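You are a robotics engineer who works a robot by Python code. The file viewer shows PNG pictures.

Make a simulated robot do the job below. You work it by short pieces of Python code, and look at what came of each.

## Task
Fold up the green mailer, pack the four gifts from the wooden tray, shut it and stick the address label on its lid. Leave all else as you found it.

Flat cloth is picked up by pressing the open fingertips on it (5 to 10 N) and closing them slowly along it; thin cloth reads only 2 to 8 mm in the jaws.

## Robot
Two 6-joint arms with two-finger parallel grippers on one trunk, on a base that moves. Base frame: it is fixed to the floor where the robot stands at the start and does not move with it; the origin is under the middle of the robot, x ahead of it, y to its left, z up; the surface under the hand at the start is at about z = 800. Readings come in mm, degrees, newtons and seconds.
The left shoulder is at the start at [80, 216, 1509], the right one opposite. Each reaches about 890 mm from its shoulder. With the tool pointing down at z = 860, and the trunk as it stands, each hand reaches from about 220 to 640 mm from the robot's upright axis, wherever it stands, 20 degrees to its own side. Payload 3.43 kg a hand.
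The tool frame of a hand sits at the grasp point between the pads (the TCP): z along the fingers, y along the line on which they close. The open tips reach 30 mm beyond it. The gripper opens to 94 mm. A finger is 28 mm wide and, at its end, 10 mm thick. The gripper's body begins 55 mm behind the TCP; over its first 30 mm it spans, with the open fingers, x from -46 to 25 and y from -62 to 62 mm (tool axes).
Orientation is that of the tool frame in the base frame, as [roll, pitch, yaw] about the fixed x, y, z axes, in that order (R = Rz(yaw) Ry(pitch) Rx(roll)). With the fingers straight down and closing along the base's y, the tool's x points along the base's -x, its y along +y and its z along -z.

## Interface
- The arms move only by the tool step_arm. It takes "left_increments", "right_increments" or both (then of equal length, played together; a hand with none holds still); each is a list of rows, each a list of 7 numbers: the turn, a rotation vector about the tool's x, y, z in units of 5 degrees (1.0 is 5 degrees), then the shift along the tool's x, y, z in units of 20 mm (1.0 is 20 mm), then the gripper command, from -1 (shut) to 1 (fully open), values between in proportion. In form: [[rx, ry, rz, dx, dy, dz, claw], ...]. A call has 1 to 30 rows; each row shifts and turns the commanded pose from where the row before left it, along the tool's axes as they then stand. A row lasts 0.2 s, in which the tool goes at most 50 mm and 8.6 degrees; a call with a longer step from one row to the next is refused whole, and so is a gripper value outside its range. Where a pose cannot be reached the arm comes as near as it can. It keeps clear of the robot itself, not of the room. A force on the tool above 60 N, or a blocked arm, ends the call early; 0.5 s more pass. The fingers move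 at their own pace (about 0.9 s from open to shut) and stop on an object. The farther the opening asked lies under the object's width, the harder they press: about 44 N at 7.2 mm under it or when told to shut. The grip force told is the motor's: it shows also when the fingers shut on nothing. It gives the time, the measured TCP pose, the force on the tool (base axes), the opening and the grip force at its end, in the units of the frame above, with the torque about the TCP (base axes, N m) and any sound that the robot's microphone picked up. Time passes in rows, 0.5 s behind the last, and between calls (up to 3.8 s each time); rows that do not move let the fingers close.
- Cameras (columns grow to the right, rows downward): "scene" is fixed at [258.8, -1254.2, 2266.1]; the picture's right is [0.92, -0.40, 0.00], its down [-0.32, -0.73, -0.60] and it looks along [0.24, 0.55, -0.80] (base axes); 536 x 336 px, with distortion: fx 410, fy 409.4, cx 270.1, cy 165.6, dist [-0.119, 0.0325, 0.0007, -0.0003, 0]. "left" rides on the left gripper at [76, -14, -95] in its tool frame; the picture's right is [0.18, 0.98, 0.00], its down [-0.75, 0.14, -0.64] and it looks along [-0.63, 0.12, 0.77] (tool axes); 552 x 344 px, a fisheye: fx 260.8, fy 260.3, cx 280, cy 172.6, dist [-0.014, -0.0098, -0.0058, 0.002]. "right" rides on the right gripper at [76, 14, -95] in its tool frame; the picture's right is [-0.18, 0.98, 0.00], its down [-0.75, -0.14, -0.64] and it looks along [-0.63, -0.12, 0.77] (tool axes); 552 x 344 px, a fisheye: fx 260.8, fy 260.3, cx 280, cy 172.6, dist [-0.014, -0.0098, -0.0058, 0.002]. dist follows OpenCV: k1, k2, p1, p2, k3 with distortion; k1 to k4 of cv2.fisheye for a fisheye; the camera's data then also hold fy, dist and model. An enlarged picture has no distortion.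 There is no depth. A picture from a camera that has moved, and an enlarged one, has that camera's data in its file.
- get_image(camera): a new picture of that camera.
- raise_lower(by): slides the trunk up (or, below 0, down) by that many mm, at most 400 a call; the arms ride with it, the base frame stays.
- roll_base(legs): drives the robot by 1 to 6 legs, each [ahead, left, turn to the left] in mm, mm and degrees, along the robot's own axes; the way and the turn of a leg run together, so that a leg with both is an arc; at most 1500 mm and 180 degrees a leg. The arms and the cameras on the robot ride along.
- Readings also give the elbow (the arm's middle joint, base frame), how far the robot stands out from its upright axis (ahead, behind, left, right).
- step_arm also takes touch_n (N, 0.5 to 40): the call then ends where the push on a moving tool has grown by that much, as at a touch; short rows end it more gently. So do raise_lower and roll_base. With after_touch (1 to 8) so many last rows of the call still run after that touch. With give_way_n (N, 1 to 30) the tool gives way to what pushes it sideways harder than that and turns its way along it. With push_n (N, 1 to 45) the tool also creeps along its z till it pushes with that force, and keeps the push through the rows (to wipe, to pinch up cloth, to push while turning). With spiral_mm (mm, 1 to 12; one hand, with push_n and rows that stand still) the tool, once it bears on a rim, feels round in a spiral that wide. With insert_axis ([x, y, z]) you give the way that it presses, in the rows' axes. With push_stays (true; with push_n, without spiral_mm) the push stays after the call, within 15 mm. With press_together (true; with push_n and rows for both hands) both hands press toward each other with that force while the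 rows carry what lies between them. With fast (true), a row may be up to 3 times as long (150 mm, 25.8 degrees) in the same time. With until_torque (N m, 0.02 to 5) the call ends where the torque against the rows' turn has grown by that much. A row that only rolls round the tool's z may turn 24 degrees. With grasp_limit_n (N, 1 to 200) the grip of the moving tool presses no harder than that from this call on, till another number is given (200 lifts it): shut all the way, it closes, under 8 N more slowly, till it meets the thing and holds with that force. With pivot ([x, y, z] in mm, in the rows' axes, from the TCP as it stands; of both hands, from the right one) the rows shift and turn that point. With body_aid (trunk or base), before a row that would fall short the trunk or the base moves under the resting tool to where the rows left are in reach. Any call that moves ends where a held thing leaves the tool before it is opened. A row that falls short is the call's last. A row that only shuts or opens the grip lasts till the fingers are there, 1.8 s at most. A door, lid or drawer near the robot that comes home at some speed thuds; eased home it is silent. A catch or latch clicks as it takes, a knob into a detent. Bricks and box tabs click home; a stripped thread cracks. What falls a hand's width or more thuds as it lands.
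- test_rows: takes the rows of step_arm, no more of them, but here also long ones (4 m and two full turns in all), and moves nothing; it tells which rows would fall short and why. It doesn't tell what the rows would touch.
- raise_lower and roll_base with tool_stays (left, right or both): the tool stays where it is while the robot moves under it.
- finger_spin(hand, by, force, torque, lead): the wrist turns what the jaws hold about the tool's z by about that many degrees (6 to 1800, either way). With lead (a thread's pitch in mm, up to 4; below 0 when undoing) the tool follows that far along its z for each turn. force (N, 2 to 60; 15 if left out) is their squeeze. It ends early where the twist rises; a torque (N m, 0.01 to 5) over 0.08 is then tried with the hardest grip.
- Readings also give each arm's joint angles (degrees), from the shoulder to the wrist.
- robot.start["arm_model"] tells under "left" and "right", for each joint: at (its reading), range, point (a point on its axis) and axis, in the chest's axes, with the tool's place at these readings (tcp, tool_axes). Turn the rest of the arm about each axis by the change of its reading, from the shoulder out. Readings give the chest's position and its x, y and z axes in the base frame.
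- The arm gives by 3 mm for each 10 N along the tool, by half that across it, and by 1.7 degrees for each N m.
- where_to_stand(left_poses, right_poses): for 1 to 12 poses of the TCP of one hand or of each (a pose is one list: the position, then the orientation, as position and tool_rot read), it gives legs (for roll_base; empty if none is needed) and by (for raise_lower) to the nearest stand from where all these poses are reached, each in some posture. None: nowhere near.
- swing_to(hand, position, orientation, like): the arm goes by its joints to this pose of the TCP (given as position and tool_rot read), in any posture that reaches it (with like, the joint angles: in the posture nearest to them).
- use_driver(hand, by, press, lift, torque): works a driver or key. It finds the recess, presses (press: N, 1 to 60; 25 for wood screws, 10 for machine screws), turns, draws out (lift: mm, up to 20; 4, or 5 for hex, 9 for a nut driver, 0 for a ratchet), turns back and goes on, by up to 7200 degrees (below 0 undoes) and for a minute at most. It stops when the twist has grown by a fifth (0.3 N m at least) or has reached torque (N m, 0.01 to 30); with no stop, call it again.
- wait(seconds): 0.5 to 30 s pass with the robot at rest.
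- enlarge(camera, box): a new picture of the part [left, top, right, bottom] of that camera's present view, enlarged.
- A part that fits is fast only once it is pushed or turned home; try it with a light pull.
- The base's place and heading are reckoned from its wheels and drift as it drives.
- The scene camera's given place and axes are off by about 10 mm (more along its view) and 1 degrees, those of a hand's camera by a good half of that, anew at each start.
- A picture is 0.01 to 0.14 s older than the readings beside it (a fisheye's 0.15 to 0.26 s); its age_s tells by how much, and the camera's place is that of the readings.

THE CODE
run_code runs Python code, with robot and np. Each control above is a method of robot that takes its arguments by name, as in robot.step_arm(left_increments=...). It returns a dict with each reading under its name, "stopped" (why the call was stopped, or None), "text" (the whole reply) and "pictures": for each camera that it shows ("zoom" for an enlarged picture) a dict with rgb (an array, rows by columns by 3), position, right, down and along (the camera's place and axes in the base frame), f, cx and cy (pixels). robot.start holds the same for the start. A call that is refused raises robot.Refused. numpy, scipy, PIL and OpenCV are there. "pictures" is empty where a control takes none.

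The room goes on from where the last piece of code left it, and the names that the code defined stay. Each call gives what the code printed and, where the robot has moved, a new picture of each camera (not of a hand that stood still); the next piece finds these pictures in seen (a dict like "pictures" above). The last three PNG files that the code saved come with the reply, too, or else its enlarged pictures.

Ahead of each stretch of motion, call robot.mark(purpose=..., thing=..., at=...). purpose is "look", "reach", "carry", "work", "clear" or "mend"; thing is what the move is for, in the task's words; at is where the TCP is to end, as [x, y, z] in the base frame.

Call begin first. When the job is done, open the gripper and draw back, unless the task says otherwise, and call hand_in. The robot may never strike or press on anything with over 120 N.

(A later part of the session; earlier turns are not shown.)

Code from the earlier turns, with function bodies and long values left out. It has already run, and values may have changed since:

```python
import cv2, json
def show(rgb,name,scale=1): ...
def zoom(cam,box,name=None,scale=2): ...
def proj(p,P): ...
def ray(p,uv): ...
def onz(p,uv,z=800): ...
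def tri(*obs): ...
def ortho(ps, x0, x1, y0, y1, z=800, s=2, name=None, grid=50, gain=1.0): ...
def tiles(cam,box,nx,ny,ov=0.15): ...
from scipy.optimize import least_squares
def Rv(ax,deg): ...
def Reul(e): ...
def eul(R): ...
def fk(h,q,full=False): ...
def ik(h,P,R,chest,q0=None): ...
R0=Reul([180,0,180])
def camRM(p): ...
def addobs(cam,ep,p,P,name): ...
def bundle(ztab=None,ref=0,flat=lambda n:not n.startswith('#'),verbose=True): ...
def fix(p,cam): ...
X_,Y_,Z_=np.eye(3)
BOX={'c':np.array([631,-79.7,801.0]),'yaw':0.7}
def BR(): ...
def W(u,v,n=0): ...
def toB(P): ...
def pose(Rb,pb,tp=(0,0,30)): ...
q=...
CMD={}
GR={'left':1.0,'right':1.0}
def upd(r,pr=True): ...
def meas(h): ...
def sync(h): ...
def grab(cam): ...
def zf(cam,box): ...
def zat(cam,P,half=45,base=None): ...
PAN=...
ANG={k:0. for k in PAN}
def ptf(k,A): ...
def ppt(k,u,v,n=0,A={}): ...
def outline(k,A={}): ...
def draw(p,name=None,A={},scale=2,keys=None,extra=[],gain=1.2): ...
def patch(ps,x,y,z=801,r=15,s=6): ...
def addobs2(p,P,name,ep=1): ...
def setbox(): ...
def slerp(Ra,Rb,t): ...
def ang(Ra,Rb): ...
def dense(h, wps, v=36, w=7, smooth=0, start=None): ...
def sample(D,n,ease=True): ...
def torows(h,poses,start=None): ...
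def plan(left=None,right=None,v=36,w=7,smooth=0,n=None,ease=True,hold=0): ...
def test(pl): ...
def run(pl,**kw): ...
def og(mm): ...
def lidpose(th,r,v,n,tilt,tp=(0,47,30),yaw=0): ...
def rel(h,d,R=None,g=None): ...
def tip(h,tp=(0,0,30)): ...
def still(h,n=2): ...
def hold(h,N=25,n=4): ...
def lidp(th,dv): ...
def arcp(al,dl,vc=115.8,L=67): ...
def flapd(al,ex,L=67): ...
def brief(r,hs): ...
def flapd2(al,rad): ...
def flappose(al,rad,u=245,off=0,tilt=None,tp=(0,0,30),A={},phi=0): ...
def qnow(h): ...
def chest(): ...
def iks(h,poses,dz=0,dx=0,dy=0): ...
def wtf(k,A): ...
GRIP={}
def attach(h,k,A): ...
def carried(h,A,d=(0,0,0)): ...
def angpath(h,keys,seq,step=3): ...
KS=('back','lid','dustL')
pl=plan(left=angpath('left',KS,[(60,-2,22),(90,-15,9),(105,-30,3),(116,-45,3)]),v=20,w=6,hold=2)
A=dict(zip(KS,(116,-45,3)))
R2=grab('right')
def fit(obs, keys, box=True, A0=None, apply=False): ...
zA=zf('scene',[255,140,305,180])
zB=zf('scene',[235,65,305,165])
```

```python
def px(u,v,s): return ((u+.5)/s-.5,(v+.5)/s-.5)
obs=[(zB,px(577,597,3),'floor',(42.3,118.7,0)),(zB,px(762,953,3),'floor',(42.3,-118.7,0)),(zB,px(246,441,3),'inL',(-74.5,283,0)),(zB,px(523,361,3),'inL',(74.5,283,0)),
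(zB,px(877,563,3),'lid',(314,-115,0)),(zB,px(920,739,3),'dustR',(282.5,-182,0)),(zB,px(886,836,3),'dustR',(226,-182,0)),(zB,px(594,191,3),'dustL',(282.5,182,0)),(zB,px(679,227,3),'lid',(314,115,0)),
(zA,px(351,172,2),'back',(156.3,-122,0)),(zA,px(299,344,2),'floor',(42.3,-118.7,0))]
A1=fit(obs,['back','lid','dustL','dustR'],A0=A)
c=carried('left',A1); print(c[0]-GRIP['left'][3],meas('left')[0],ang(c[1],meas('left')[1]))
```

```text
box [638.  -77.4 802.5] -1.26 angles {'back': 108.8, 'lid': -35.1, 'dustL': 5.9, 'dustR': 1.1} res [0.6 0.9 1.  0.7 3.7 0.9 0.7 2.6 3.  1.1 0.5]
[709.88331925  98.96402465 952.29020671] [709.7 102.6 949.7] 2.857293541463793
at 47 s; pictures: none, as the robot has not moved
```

```python
BOX['c']=np.array([637.3,-78,802.5]); BOX['yaw']=-1.15
A1={'back':108.5,'lid':-34.5,'dustL':5}
attach('left','dustL',A1); k,p,R,o=GRIP['left']; GRIP['left']=(k,p,R,np.array([0,0,-4.]))
An={'back':86,'lid':-13,'dustL':27}
pl=plan(left=angpath('left',KS,[(108.5,-34.5,5),(86,-13,27)]),v=20,w=6)
test(pl); r=run(pl)
r=run({'left':[CMD['left']+(og(16),)]*2})
L2=grab('left')
zB=zf('scene',[235,65,305,165]); draw(zB,'a.png',A=An,scale=3,gain=1.4);
```

```text
6 rows: every row is in reach
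t 48.2 stopped: None []
   left P [715.8  94.7 959.8] c-m [ 1.  -0.2 -3.3] 0.6 F [1.9, 2.9, -5.8] T [0.64, -0.05, 0.03] open 6.7 32.3 q [26, -4, 0, 80, 94, -90, -88]
   right P [621.9 -94.9 835.3] c-m [-3.6 -1.3  0.7] 0.3 F [-2.8, 0.2, 20.6] T [-0.12, 0.05, -0.04] open 93.9 0.0 q [-49, -14, 0, 102, -25, -68, 55]
t 49.6 stopped: None []
   left P [718.5  93.4 958.4] c-m [-1.7  1.1 -1.9] 0.2 F [0.0, 0.4, 0.4] T [0.01, -0.01, 0.01] open 15.6 0.6 q [26, -4, 0, 79, 95, -90, -88]
   right P [621.8 -94.9 835.2] c-m [-3.5 -1.3  0.8] 0.4 F [-2.3, 0.0, 21.3] T [-0.15, 0.01, -0.04] open 93.9 0.1 q [-49, -14, 0, 102, -25, -68, 55]
at 50 s; pictures: scene, left, a.png
```

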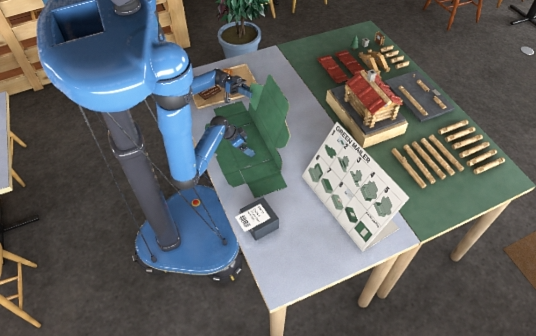

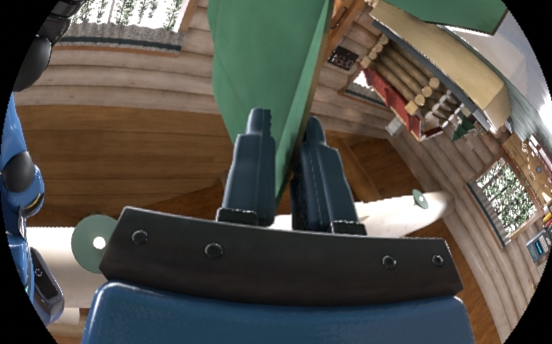

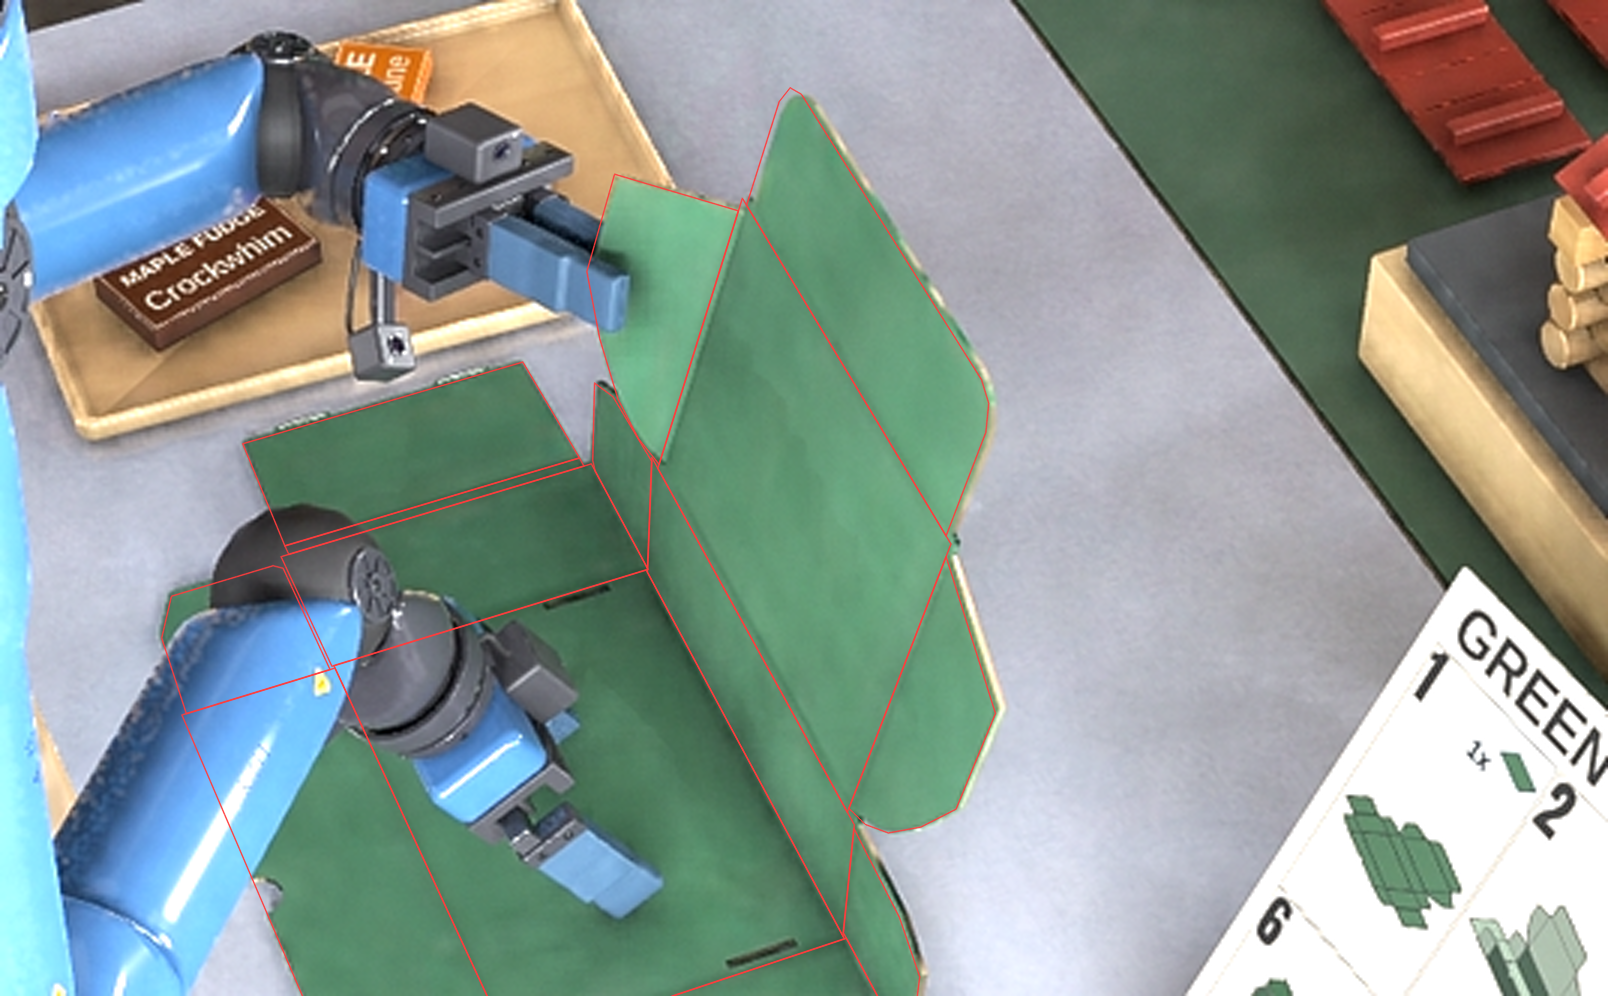

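```python
ANG.update(back=85,lid=-13,dustL=27)
for phi in (-20,-30,-40,-50):
    ps=[flappose(f,34,phi=phi,u=250,A={'back':b,'lid':l}) for b,l,f in [(85,-13,27),(100,-20,10),(114,-27,0),(114,-25,-10),(114,-25,-20),(100,-10,-20),(90,-12,2)]]
    o=iks('left',ps); print(phi,[(a[2],a[4],a[5],e) for a,e in o])
```

```text
-20 [(100, -96, -64, 0.0), (91, -108, -81, 0.0), (88, -114, -93, 0.0), (82, -115, -99, 19.5), (76, -115, -104, 42.2), (73, -115, -105, 38.9), (79, -112, -84, 0.0)]
-30 [(103, -101, -58, 0.0), (97, -110, -77, 0.0), (95, -115, -89, 0.0), (91, -115, -97, 18.5), (84, -115, -103, 39.6), (82, -115, -103, 36.6), (85, -114, -81, 0.0)]
-40 [(105, -106, -54, 0.0), (101, -113, -73, 0.0), (102, -115, -86, 1.9), (98, -115, -95, 18.7), (92, -115, -102, 37.6), (90, -115, -102, 34.9), (91, -115, -78, 5.9)]
-50 [(105, -112, -51, 0.0), (105, -115, -71, 2.6), (107, -115, -84, 6.5), (104, -115, -93, 19.6), (100, -115, -101, 35.6), (98, -115, -101, 33.4), (95, -115, -77, 15.7)]
at 50 s; pictures: none, as the robot has not moved
```

```python
for dz in (50,84):
  for phi in (-30,-45,-60,-75):
    ps=[flappose(f,34,phi=phi,u=255,A={'back':b,'lid':l}) for b,l,f in [(85,-13,27),(100,-20,10),(114,-27,0),(114,-20,-10),(114,-14,-20),(114,-5,-20),(90,-12,2)]]
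    o=iks('left',ps,dz); print(dz,phi,[(a[2],a[4],a[5],e) for a,e in o])
```

```text
50 -30 [(96, -96, -65, 0.0), (88, -106, -84, 0.0), (87, -111, -97, 0.0), (85, -114, -108, 0.0), (85, -115, -117, 11.5), (92, -115, -124, 0.9), (76, -110, -88, 0.0)]
50 -45 [(98, -103, -58, 0.0), (96, -109, -78, 0.0), (98, -111, -91, 0.0), (98, -113, -103, 0.0), (98, -115, -113, 0.0), (106, -110, -120, 0.0), (85, -112, -84, 0.0)]
50 -60 [(98, -111, -54, 0.0), (100, -113, -74, 0.0), (105, -112, -86, 0.0), (107, -111, -98, 0.0), (109, -111, -109, 0.0), (116, -103, -115, 0.0), (91, -115, -80, 1.6)]
50 -75 [(94, -115, -53, 12.7), (102, -115, -71, 7.1), (109, -114, -83, 0.0), (113, -110, -94, 0.0), (116, -107, -105, 0.0), (123, -97, -107, 0.0), (94, -115, -79, 12.9)]
84 -30 [(89, -92, -70, 0.0), (82, -102, -90, 0.0), (80, -107, -102, 0.0), (78, -111, -114, 0.0), (77, -114, -123, 0.0), (85, -111, -130, 0.0), (68, -106, -94, 0.0)]
84 -45 [(93, -99, -62, 0.0), (90, -104, -83, 0.0), (92, -106, -96, 0.0), (92, -108, -107, 0.0), (92, -110, -118, 0.0), (100, -105, -124, 0.0), (79, -108, -88, 0.0)]
84 -60 [(92, -106, -57, 0.0), (95, -107, -77, 0.0), (100, -107, -90, 0.0), (102, -106, -102, 0.0), (104, -106, -112, 0.0), (111, -98, -118, 0.0), (85, -110, -84, 0.0)]
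84 -75 [(88, -113, -54, 0.0), (96, -111, -73, 0.0), (104, -108, -84, 0.0), (108, -104, -96, 0.0), (111, -101, -106, 0.0), (117, -91, -108, 0.0), (88, -113, -81, 0.0)]
at 50 s; pictures: none, as the robot has not moved
```

```python
robot.mark(purpose='reach',thing='green mailer lid flap',at=flappose(27,32,phi=-52,u=252)[0].tolist())
r=upd(robot.raise_lower(by=80,tool_stays='both'),False); sync('left'); sync('right'); brief(r,[]); print(chest())
wps=[flappose(27,33,phi=p,u=244+8*(12-p)/64) for p in np.linspace(6,-52,8)]
pl=plan(left=wps,v=30,w=8); test(pl); print(toB(meas('left')[0]),[toB(w[0]).round() for w in wps[::3]])
```

```text
t 51.4 stopped: None []
   left P [718.4  93.4 958.2] c-m [0. 0. 0.] 0.0 F [0.8, 0.8, 0.1] T [0.05, 0.03, 0.05] open 15.7 0.5 q [26, 4, 0, 54, 94, -92, -106]
   right P [621.9 -94.9 835.2] c-m [0. 0. 0.] 0.0 F [-3.7, -1.5, 23.9] T [-0.21, -0.01, -0.06] open 93.9 0.0 q [-49, -11, 0, 84, -28, -55, 62]
[ 264.8  -74.7 1502.4]
11 rows: every row is in reach
[ 77.64367721 172.99314839 155.7       ] [array([ 87., 171., 166.]), array([ 93., 170., 181.]), array([100., 164., 193.])]
at 51 s; pictures: scene
```

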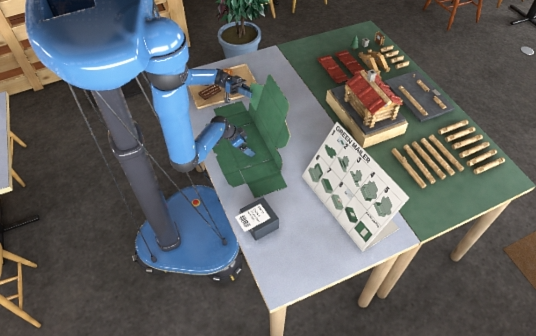

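```python
r=run(pl)
L2=grab('left'); draw(L2,'a.png',scale=2)
r=run({'left':[CMD['left']+(-1.,)]})
```

```text
t 53.8 stopped: None []
   left P [741.3  80.9 999.4] c-m [ 1.7  0.2 -0.6] 0.3 F [1.3, 1.1, -1.0] T [-0.02, -0.01, 0.03] open 15.7 0.6 q [8, 7, 0, 94, 34, -103, -59]
   right P [621.9 -94.9 835.3] c-m [ 0.   0.  -0.1] 0.1 F [-2.5, -0.5, 20.2] T [-0.17, 0.02, -0.03] open 93.9 0.0 q [-49, -11, 0, 84, -28, -55, 62]
t 54.8 stopped: None []
   left P [742.2  83.1 999.9] c-m [ 0.8 -2.  -1.1] 0.5 F [1.0, 3.6, -0.3] T [0.19, -0.07, 0.07] open 6.7 32.7 q [8, 6, 0, 95, 34, -102, -59]
   right P [622.2 -95.1 835.3] c-m [-0.3  0.2 -0.1] 0.1 F [-2.5, -2.5, 21.2] T [-0.19, -0.04, -0.17] open 93.9 0.0 q [-49, -11, 0, 84, -28, -55, 62]
at 55 s; pictures: scene, left, a.png
```

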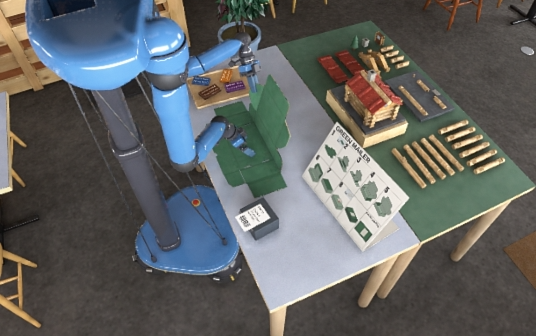

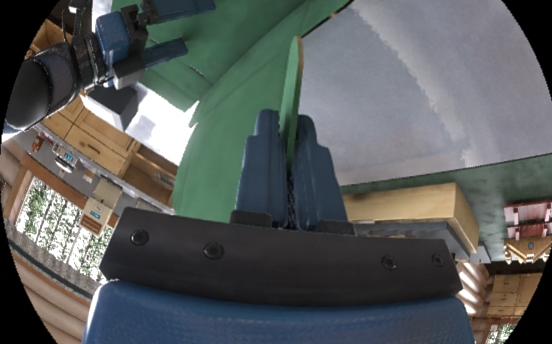

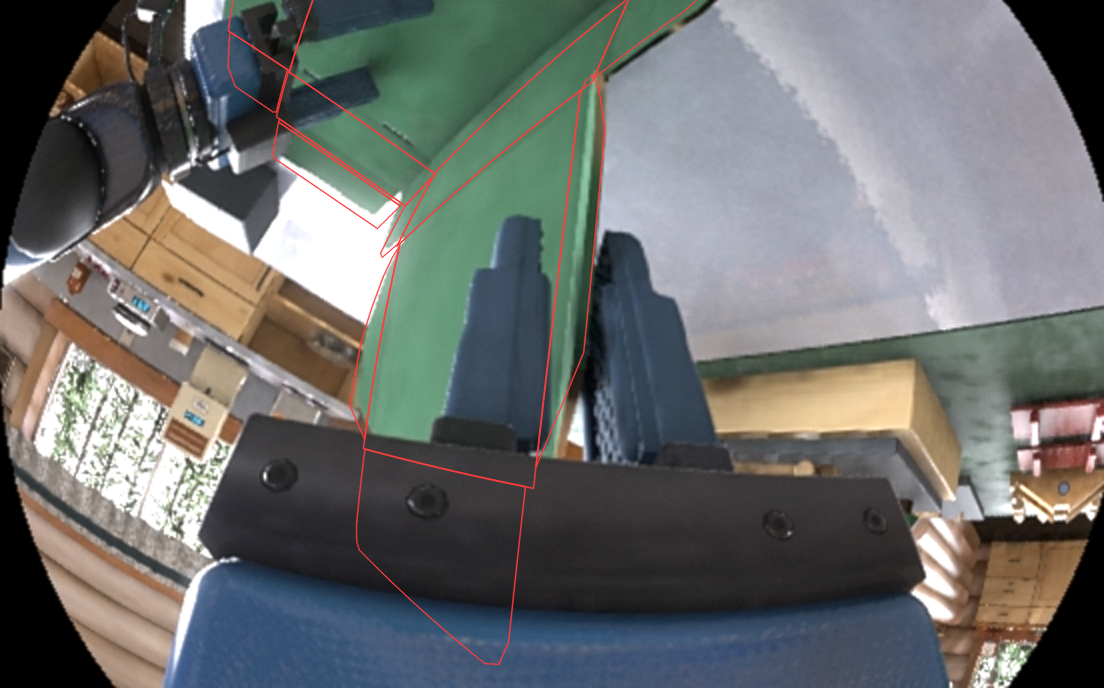

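```python
attach('left','dustL',dict(back=85.5,lid=-13,dustL=26.5)); k,p,R,o=GRIP['left']; GRIP['left']=(k,p,R,np.array([0.5,-0.5,-1.5]))
pl=plan(left=angpath('left',KS,[(85.5,-13,26.5),(101,-19,6),(115,-23,-21)]),v=20,w=6.5,hold=1); test(pl)
robot.mark(purpose='work',thing='green mailer back wall',at=pl['left'][-1][0].tolist())
r=run(pl)
A=dict(zip(KS,(115,-23,-21)))
zB=zf('scene',[225,70,305,180]); draw(zB,'a.png',A=A,scale=3,gain=1.4);
```

```text
11 rows: every row is in reach
t 57.1 stopped: None []
   left P [707.3  86.4 994.5] c-m [-1.3 -3.1 -3.3] 0.8 F [1.8, 7.8, 4.0] T [0.28, -0.3, 0.1] open 6.6 32.0 q [9, 7, 0, 91, 35, -113, -110]
   right P [622.2 -95.1 835.3] c-m [-0.3  0.2 -0.1] 0.1 F [-1.1, -2.6, 20.9] T [-0.11, -0.07, -0.09] open 93.9 0.0 q [-49, -11, 0, 84, -28, -55, 62]
at 57 s; pictures: scene, left, a.png
```

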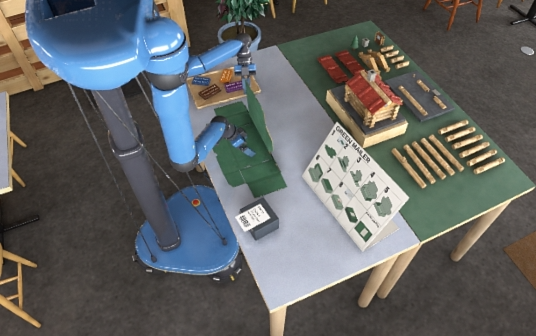

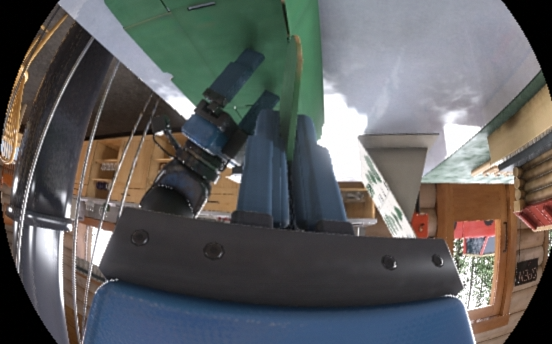

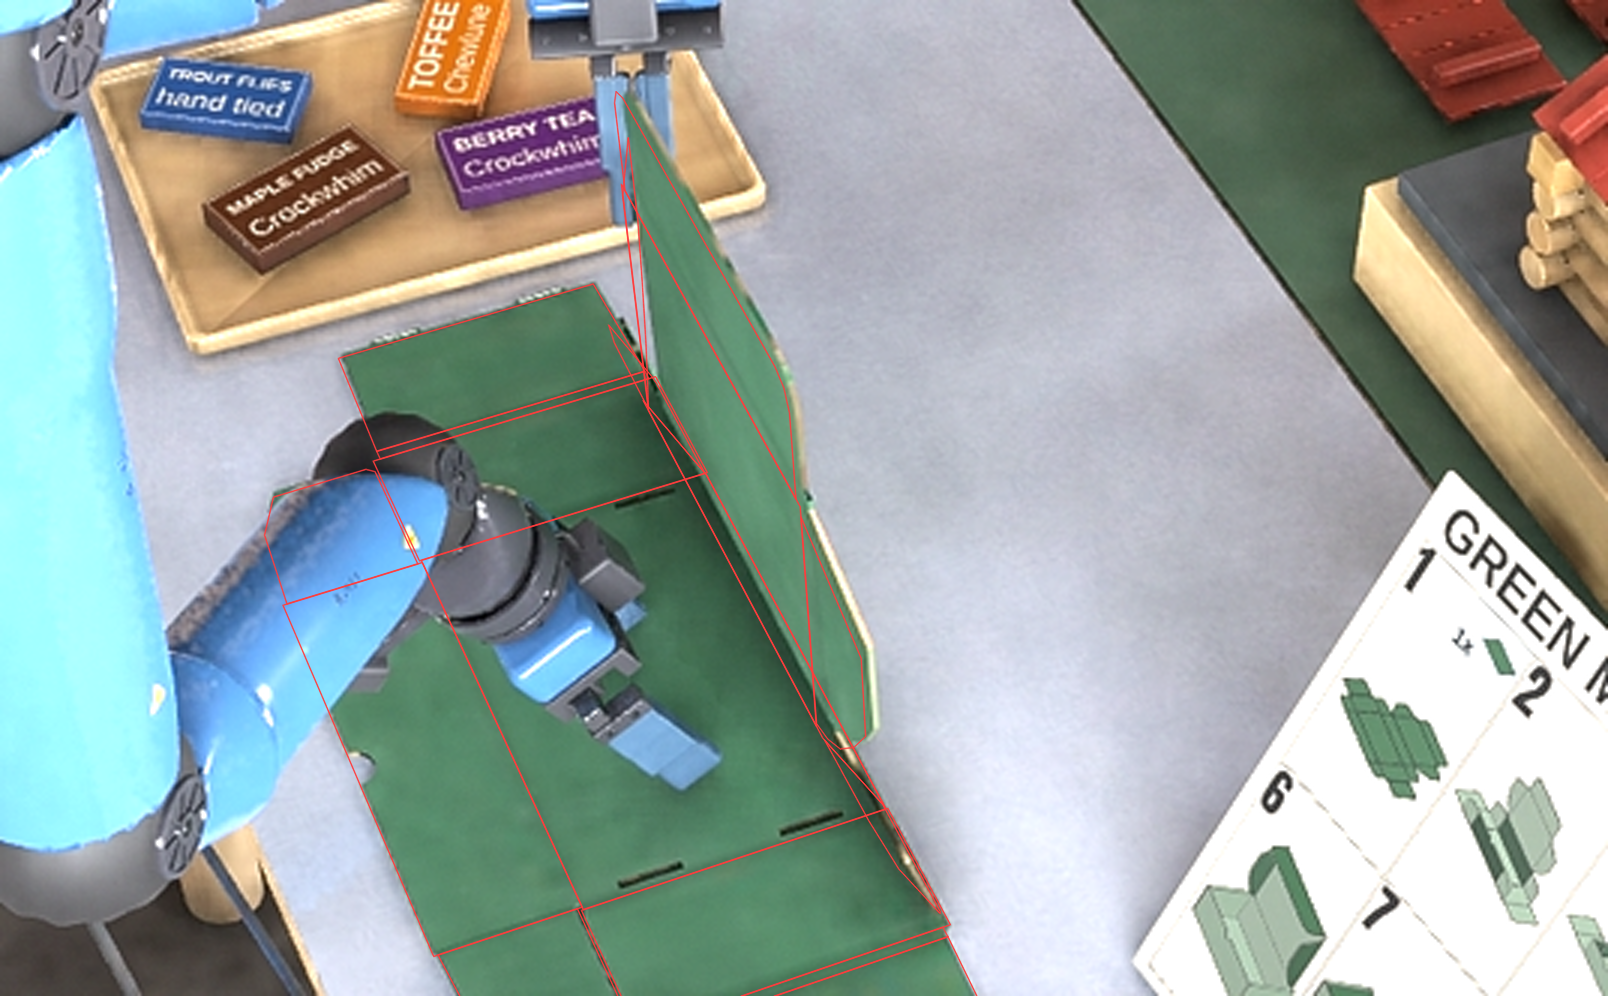

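```python
pl=plan(left=angpath('left',KS,[(115,-23,-21),(88,-13,3)]),v=24,w=7)
pl['left']+=[pl['left'][-1][:2]+(og(22),)]
r=run(pl)
ANG.update(back=88,lid=-13,dustL=3)
def gboxes(h,g):
    o=47*(g+1)/2; o=max(o,2); s=-14 if h=='left' else 14; B=[]
    for k in (1,-1):
        B.append(('tip',(0,k*(o+4.5),17.5),(14,5.5,12.5))); B.append(('finger',(0,k*(o+6.5),-25),(15,8.5,30)))
    B+=[('rail',(0,0,-70),(25,max(56,o+15),15)),('cam2',(-35,0,-76),(12,16,16)),('body',(0,0,-110),(28,48,25)),('wrist',(0,0,-190),(44,44,56)),('cam',(82,s,-104),(20,19,20)),('brk',(52,s*.7,-126),(22,10,16))]
    return B
def polypts(ol,st=4):
    from matplotlib.path import Path
    ol=np.array(ol); E=[np.linspace(a,b,int(np.linalg.norm(b-a)/2)+2) for a,b in zip(ol,np.roll(ol,-1,0))]
    G=np.array([(u,v) for u in np.arange(ol[:,0].min(),ol[:,0].max(),st) for v in np.arange(ol[:,1].min(),ol[:,1].max(),st)])
    return np.vstack(E+[G[Path(ol).contains_points(G)]])
def polypts(ol,st=4):
    ol=np.array(ol); E=[np.linspace(a,b,int(np.linalg.norm(b-a)/2)+2) for a,b in zip(ol,np.roll(ol,-1,0))]
    G=np.array([(u,v) for u in np.arange(ol[:,0].min(),ol[:,0].max(),st) for v in np.arange(ol[:,1].min(),ol[:,1].max(),st)])
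    c=ol.astype(np.float32); return np.vstack(E+[G[[cv2.pointPolygonTest(c,(float(a),float(b)),False)>0 for a,b in G]]])
PP={k:np.c_[(q:=polypts(PAN[k][3])),np.full(len(q),-1.3)] for k in PAN}
def boxpts(x0,x1,y0,y1,z0,z1,st=8):
    g=lambda a,b:np.linspace(a,b,int((b-a)/st)+2)
    P=np.array([(x,y,z) for x in g(x0,x1) for y in g(y0,y1) for z in g(z0,z1)]); return P[(P[:,2]==z1)|(P[:,0]==x0)|(P[:,0]==x1)|(P[:,1]==y0)|(P[:,1]==y1)]
ENV={'tray':boxpts(495,845,225,470,800,820),'gifts':boxpts(520,785,280,470,800,838),'disp':boxpts(460,625,-560,-420,800,885),
 'sheet':np.array([np.array([800,-335,800])+a*np.array([50,-400,0])+b*np.array([160,20,270]) for a in np.linspace(0,1,40) for b in np.linspace(0,1,30)])}
def gpts(h,P,R,g):
    return np.vstack([P+(np.array(c)+np.array(e)*np.array([(a,b,d) for a in(-1,0,1) for b in np.linspace(-1,1,5) for d in np.linspace(-1,1,5)]))@R.T for n,c,e in gboxes(h,g)])
def clear(h,p,A={},skip=(),other=None):
    P,R=p[0],p[1]; g=p[2] if len(p)>2 else GR[h]; sets=dict(ENV)
    for k in PAN:
        Rw,tw=wtf(k,A); sets[k]=PP[k]@Rw.T+tw
    oh='right' if h=='left' else 'left'; o=other or (meas(oh)+(GR[oh],)); sets['hand']=gpts(oh,*o)
    out=[]; B=gboxes(h,g)
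    for k,Q in sets.items():
        if k in skip: continue
        q=(Q-P)@R; best=(1e9,'')
        for n,c,e in B:
            d=np.abs(q-c)-e; m=(np.linalg.norm(np.maximum(d,0),axis=1)+np.minimum(d.max(1),0)).min()
            if m<best[0]: best=(m,n)
        out.append((round(float(best[0])-(1.3 if k in PAN else 0),1),k,best[1]))
    out.append((round(float(gpts(h,P,R,g)[:,2].min()-800),1),'table',''))
    return sorted(out)
def check(pl,A={},skip=(),lim=12):
    for h,ps in pl.items():
        oh='right' if h=='left' else 'left'; W_={}
        for i,p in enumerate(ps):
            for d,k,n in clear(h,p,A(i) if callable(A) else A,skip,pl[oh][i] if oh in pl else None):
                if d<lim and (k not in W_ or d<W_[k][0]): W_[k]=(d,n,i)
        print(h,len(ps),'rows; near:',W_)
zB=zf('scene',[225,70,305,180]); draw(zB,'a.png',scale=3,gain=1.4); print(clear('left',meas('left'))[:4])
```

```text
t 59.3 stopped: None []
   left P [753.2  85.8 994.5] c-m [ 1.5  1.1 -0.8] 0.4 F [1.1, 0.3, -0.5] T [0.01, 0.02, 0.01] open 22.6 0.1 q [9, 15, 0, 80, 37, -110, -83]
   right P [622.2 -95.1 835.2] c-m [-0.3  0.2  0. ] 0.1 F [-2.8, -0.8, 23.5] T [-0.16, 0.01, -0.07] open 93.9 0.0 q [-49, -11, 0, 84, -28, -55, 62]
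[(7.1, 'dustL', 'finger'), (23.0, 'lid', 'tip'), (52.5, 'tuck', 'finger'), (90.3, 'earBL', 'tip')]
at 59 s; pictures: scene, left, a.png
```

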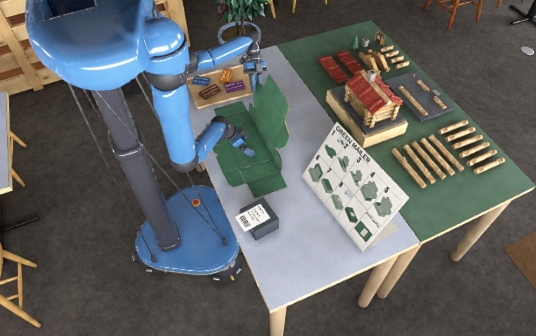

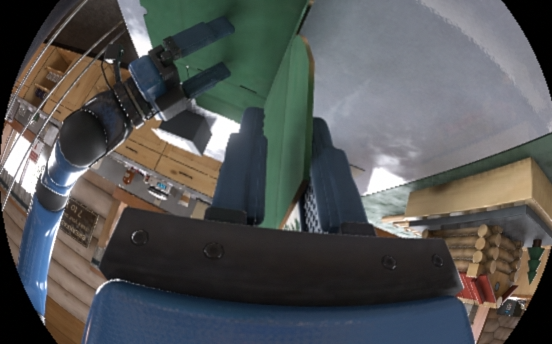

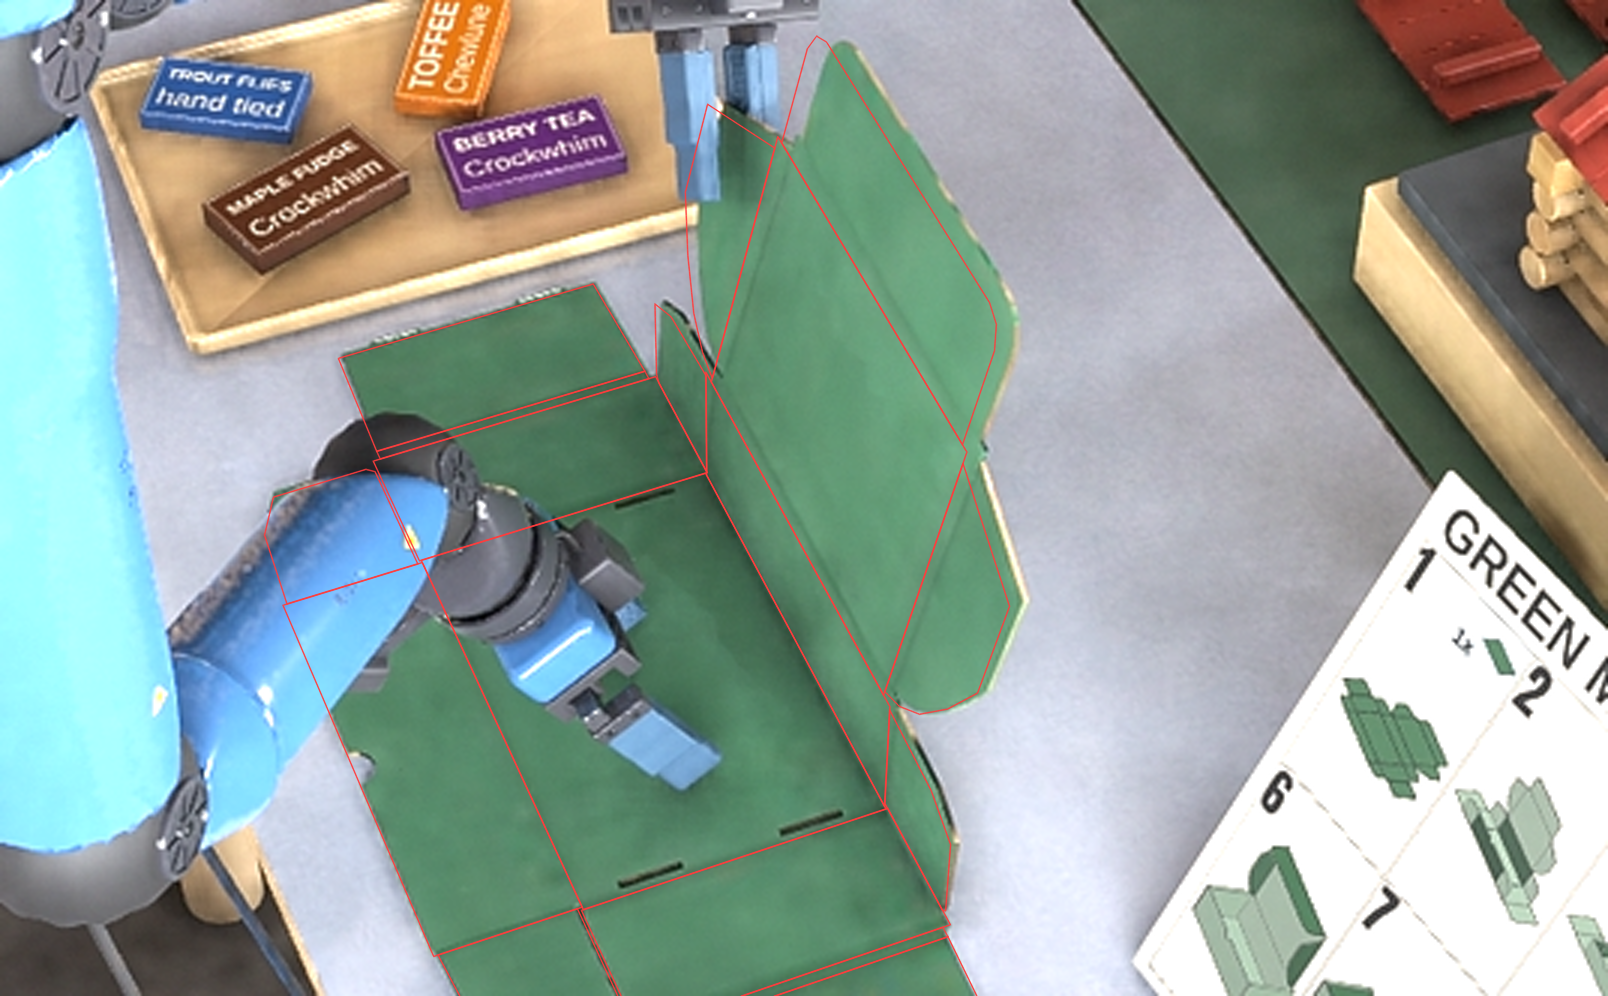

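```python
ANG.update(back=84.5,lid=-13.5,dustL=3)
def dist_to(h,p,k,A):
    Rw,tw=wtf(k,A); q=(PP[k]@Rw.T+tw-p[0])@p[1]; m=1e9
    for n,c,e in gboxes(h,p[2]):
        d=np.abs(q-c)-e; m=min(m,(np.linalg.norm(np.maximum(d,0),axis=1)+np.minimum(d.max(1),0)).min())
    return m-1.3
def pushpose(h,k,A,uv,R,g,gap=0,tp=(0,0,30)):
    # fingertips on the outer face of panel k at flat point uv, backed off along the face's normal till the hand just touches
    Rw,tw=wtf(k,A); C=Rw@[uv[0],uv[1],-1.3]+tw; m=-Rw[:,2]; d=70.
    for _ in range(60):
        p=(C+m*d-R@np.asarray(tp,float),R,g); e=dist_to(h,p,k,A)-gap
        if e<0.1: break
        d-=e
    return p
Re=BR()@Rv(X_,-45)@Rv(Z_,-90)@R0
betas=[0,12,25,38,51,64,77,90,102,114]
ear=[pushpose('left','earBL',{'earBL':b},(112,122+50),Re,-1.) for b in betas]
e0=pushpose('left','earBL',{'earBL':0},(112,122+50),Re,-1.,gap=8)
P,R=CMD['left']
w1=(P+BR()@[-3,58,12],R,og(22)); w2=(e0[0]+BR()@[4,66,72],Re,og(10)); w3=(e0[0]+BR()@[0,38,28],Re,-1.)
plA=plan(left=[w1,w2,w3,e0],smooth=25,v=32); check(plA); test(plA)
print([toB(p[0]+p[1]@[0,0,30]).round().tolist() for p in ear])
check({'left':ear},A=lambda i:{'earBL':betas[i]}); print(iks('left',ear[::3]))
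```

```text
left 10 rows; near: {'dustL': (-4.3, 'finger', 0), 'earBL': (8.0, 'finger', 9)}
10 rows: every row is in reach
[[106.0, 172.0, 30.0], [92.0, 175.0, 31.0], [78.0, 175.0, 32.0], [67.0, 172.0, 33.0], [55.0, 167.0, 35.0], [45.0, 158.0, 35.0], [38.0, 147.0, 36.0], [33.0, 135.0, 37.0], [32.0, 125.0, 37.0], [31.0, 116.0, 37.0]]
left 10 rows; near: {'earBL': (0.0, 'finger', 0), 'dustL': (9.8, 'rail', 9)}
[([16, 19, 45, 43, -83, -120], 0.0), ([18, 11, 58, 42, -87, -118], 0.0), ([15, 4, 67, 43, -88, -115], 0.0), ([11, 1, 70, 44, -85, -111], 0.0)]
at 59 s; pictures: scene
```

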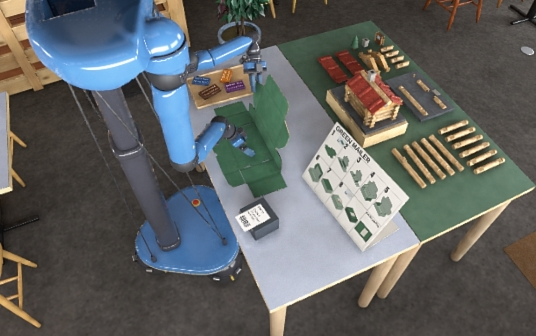

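```python
robot.mark(purpose='reach',thing='green mailer left rear ear',at=e0[0].tolist())
r=run(plA)
if not r['stopped']:
    robot.mark(purpose='work',thing='green mailer left rear ear',at=ear[-1][0].tolist())
    r=run(plan(left=ear,v=18))
zB=zf('scene',[225,80,305,170]); draw(zB,'a.png',A={'earBL':114},scale=3,gain=1.4,keys=['floor','back','earBL']);
```

```text
t 62.5 stopped: None []
   left P [753.8 114.1 854.3] c-m [ 1.1 -1.2 -1.7] 0.2 F [-0.2, -0.5, -0.2] T [0.0, 0.0, 0.0] open 0.1 31.0 q [16, 20, 0, 43, 43, -83, -121]
   right P [620.5 -96.  835.5] c-m [ 1.4  1.1 -0.3] 0.3 F [-5.7, -3.7, 19.7] T [-0.1, 0.12, -0.15] open 93.3 0.2 q [-49, -11, 0, 84, -28, -55, 62]
t 65.4 stopped: None []
   left P [669.2  58.9 862.1] c-m [ 2.   0.1 -1.6] 0.2 F [0.2, 1.0, 1.0] T [-0.01, -0.04, -0.02] open 0.1 31.2 q [11, 1, 0, 71, 44, -86, -111]
   right P [620.5 -96.  835.5] c-m [ 1.4  1.1 -0.3] 0.3 F [-5.2, -4.1, 20.3] T [-0.09, 0.11, -0.14] open 93.3 0.1 q [-49, -11, 0, 84, -28, -55, 62]
at 65 s; pictures: scene, left, a.png
```

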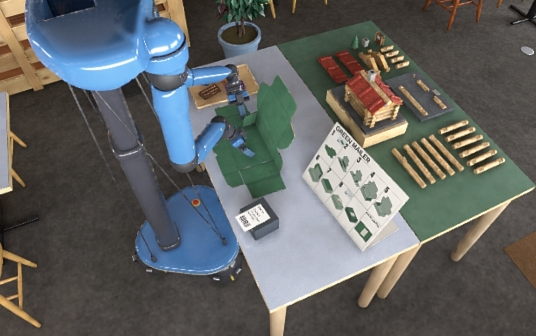

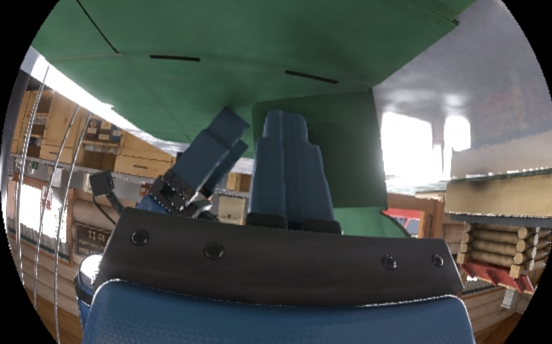

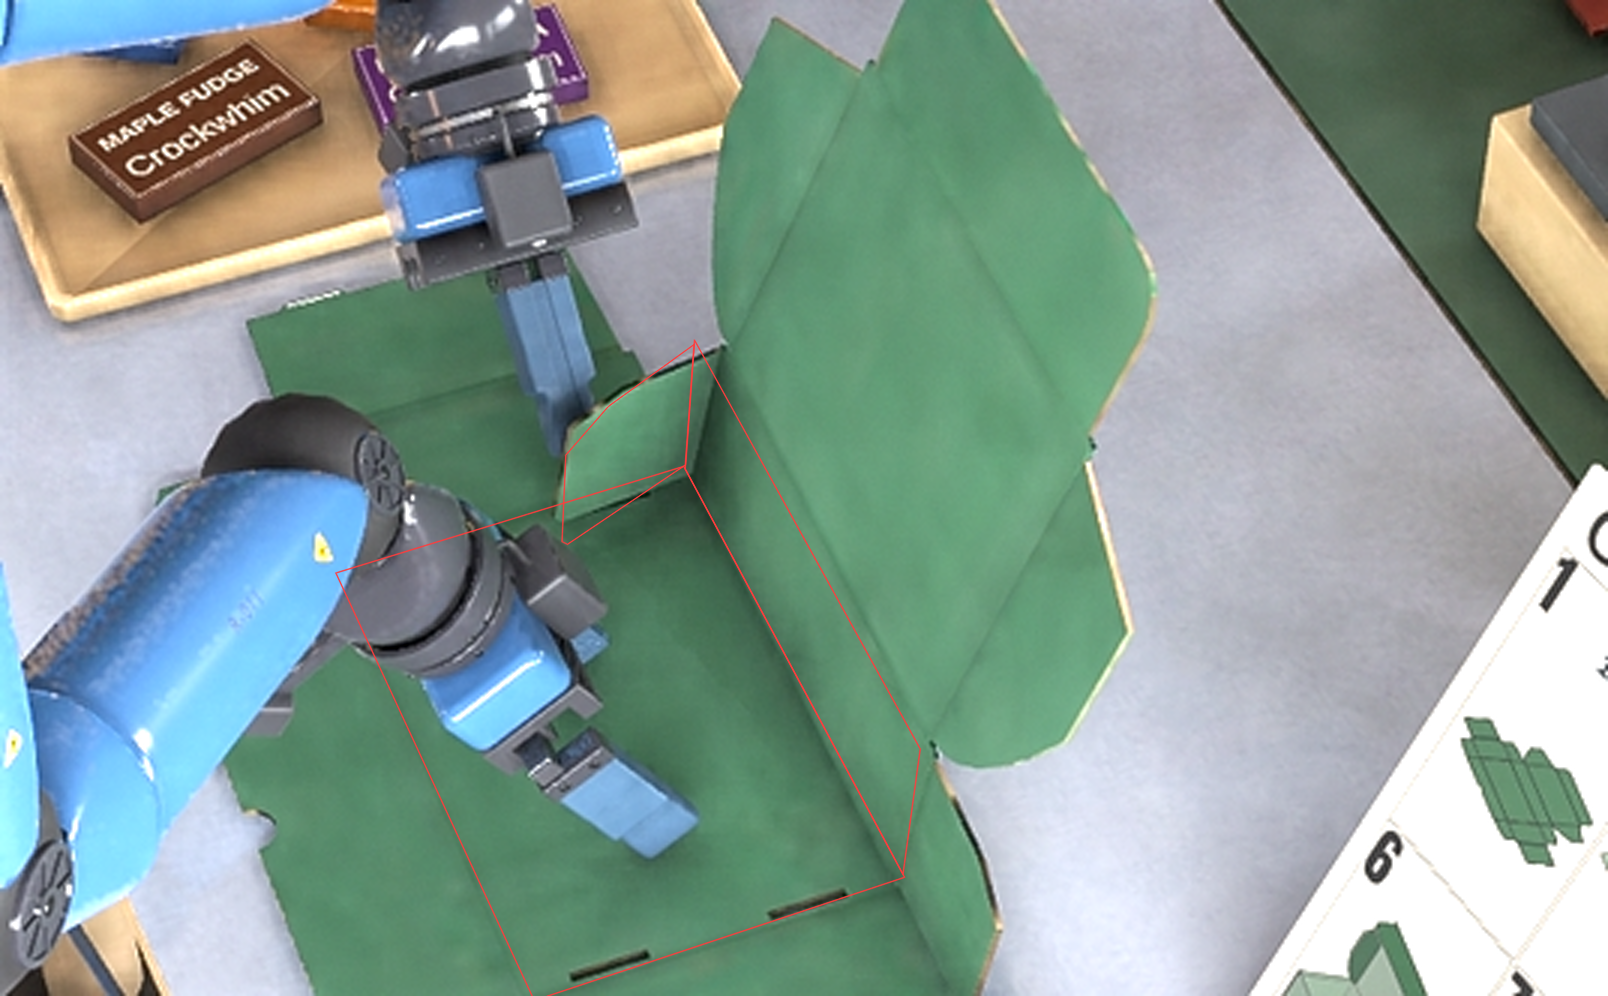

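```python
obs=[(zB,px(808,905,3),'floor',(42.3,-118.7,0)),(zB,px(610,966,3),'floor',(-42.3,-118.7,0)),(zB,px(247,322,3),'inL',(-74.5,283,0)),
(zB,px(1087,438,3),'lid',(314,-115,0)),(zB,px(1126,631,3),'dustR',(282.5,-182,0)),(zB,px(1068,740,3),'dustR',(226,-182,0)),(zB,px(774,19,3),'dustL',(282.5,182,0)),(zB,px(866,65,3),'lid',(314,115,0)),
(zB,px(935,762,3),'back',(156.3,-122,0)),(zB,px(996,929,3),'earBR',(138,-197.3,0)),(zB,px(566,432,3),'earBL',(138,197.3,0))]
A1=fit(obs,['back','lid','dustL','dustR','earBL','earBR'],A0={'earBL':110})
draw(grab('left'),'a.png',A=A1,scale=2.5,keys=['floor','back','earBL','outL']);
```

```text
box [636.3 -80.8 802.5] -2.43 angles {'back': 79.2, 'lid': -13.4, 'dustL': 0.7, 'dustR': -1.0, 'earBL': 105.6, 'earBR': 0.1} res [0.4 0.8 0.7 3.3 1.4 1.  1.3 3.2 2.3 0.1 0.8]
at 65 s; pictures: a.png
```

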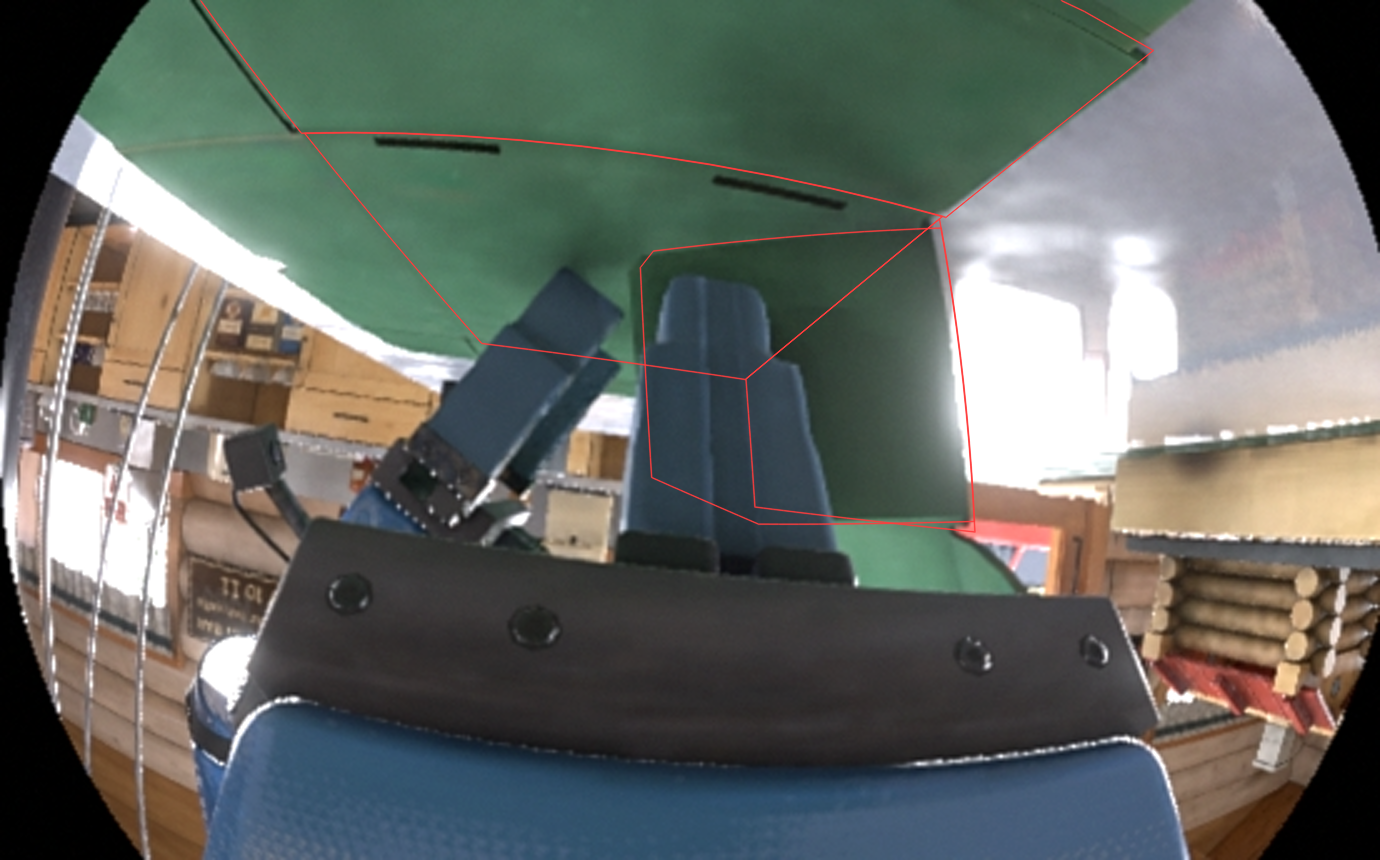

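```python
BOX['c']=np.array([635.3,-81.2,802.5]); BOX['yaw']=-2.3; ANG.update(back=79.5,lid=-13.4,dustL=1,dustR=0)
ear=[pushpose('left','earBL',{'earBL':b},(112,122+50),Re,-1.) for b in (112,118)]
print(toB(CMD['left'][0]),[toB(p[0]).round() for p in ear])
r=run(plan(left=ear,v=10))
back=pushpose('left','earBL',{'earBL':80},(112,122+50),Re,-1.,gap=6)
robot.mark(purpose='clear',thing='green mailer left rear ear',at=(back[0]+[-10,10,15]).tolist())
r=run(plan(left=[back,(back[0]+[-20,12,18],Re,-0.6)],v=20))
zB=zf('scene',[225,80,305,170]); draw(zB,'a.png',A={'earBL':90},scale=3,gain=1.4,keys=['floor','back','earBL'])
draw(grab('left'),'b.png',A={'earBL':90},scale=2.5,keys=['floor','back','earBL','outL']);
```

```text
[ 30.24936794 141.56107335  58.04957875] [array([ 35., 138.,  62.]), array([ 35., 133.,  62.])]
t 66.2 stopped: None []
   left P [674.7  50.1 865.8] c-m [ 1.2  0.  -1.3] 0.1 F [0.3, 1.3, -0.1] T [0.01, 0.01, 0.0] open 0.1 31.3 q [10, 1, 0, 72, 44, -85, -109]
   right P [620.5 -96.  835.5] c-m [ 1.4  1.1 -0.3] 0.3 F [-5.0, -4.4, 20.1] T [-0.13, 0.08, -0.18] open 93.3 0.1 q [-49, -11, 0, 84, -28, -55, 62]
t 67.8 stopped: None []
   left P [659.8 101.2 883.8] c-m [ 3.   0.2 -2.3] 0.2 F [-0.8, 0.9, -0.4] T [-0.03, -0.02, -0.01] open 18.4 0.1 q [19, 0, 0, 76, 42, -94, -114]
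   right P [620.5 -96.  835.5] c-m [ 1.4  1.1 -0.3] 0.2 F [-4.5, -3.4, 20.5] T [-0.16, 0.08, -0.14] open 93.3 0.0 q [-49, -11, 0, 84, -28, -55, 62]
at 68 s; pictures: scene, left, a.png, b.png
```

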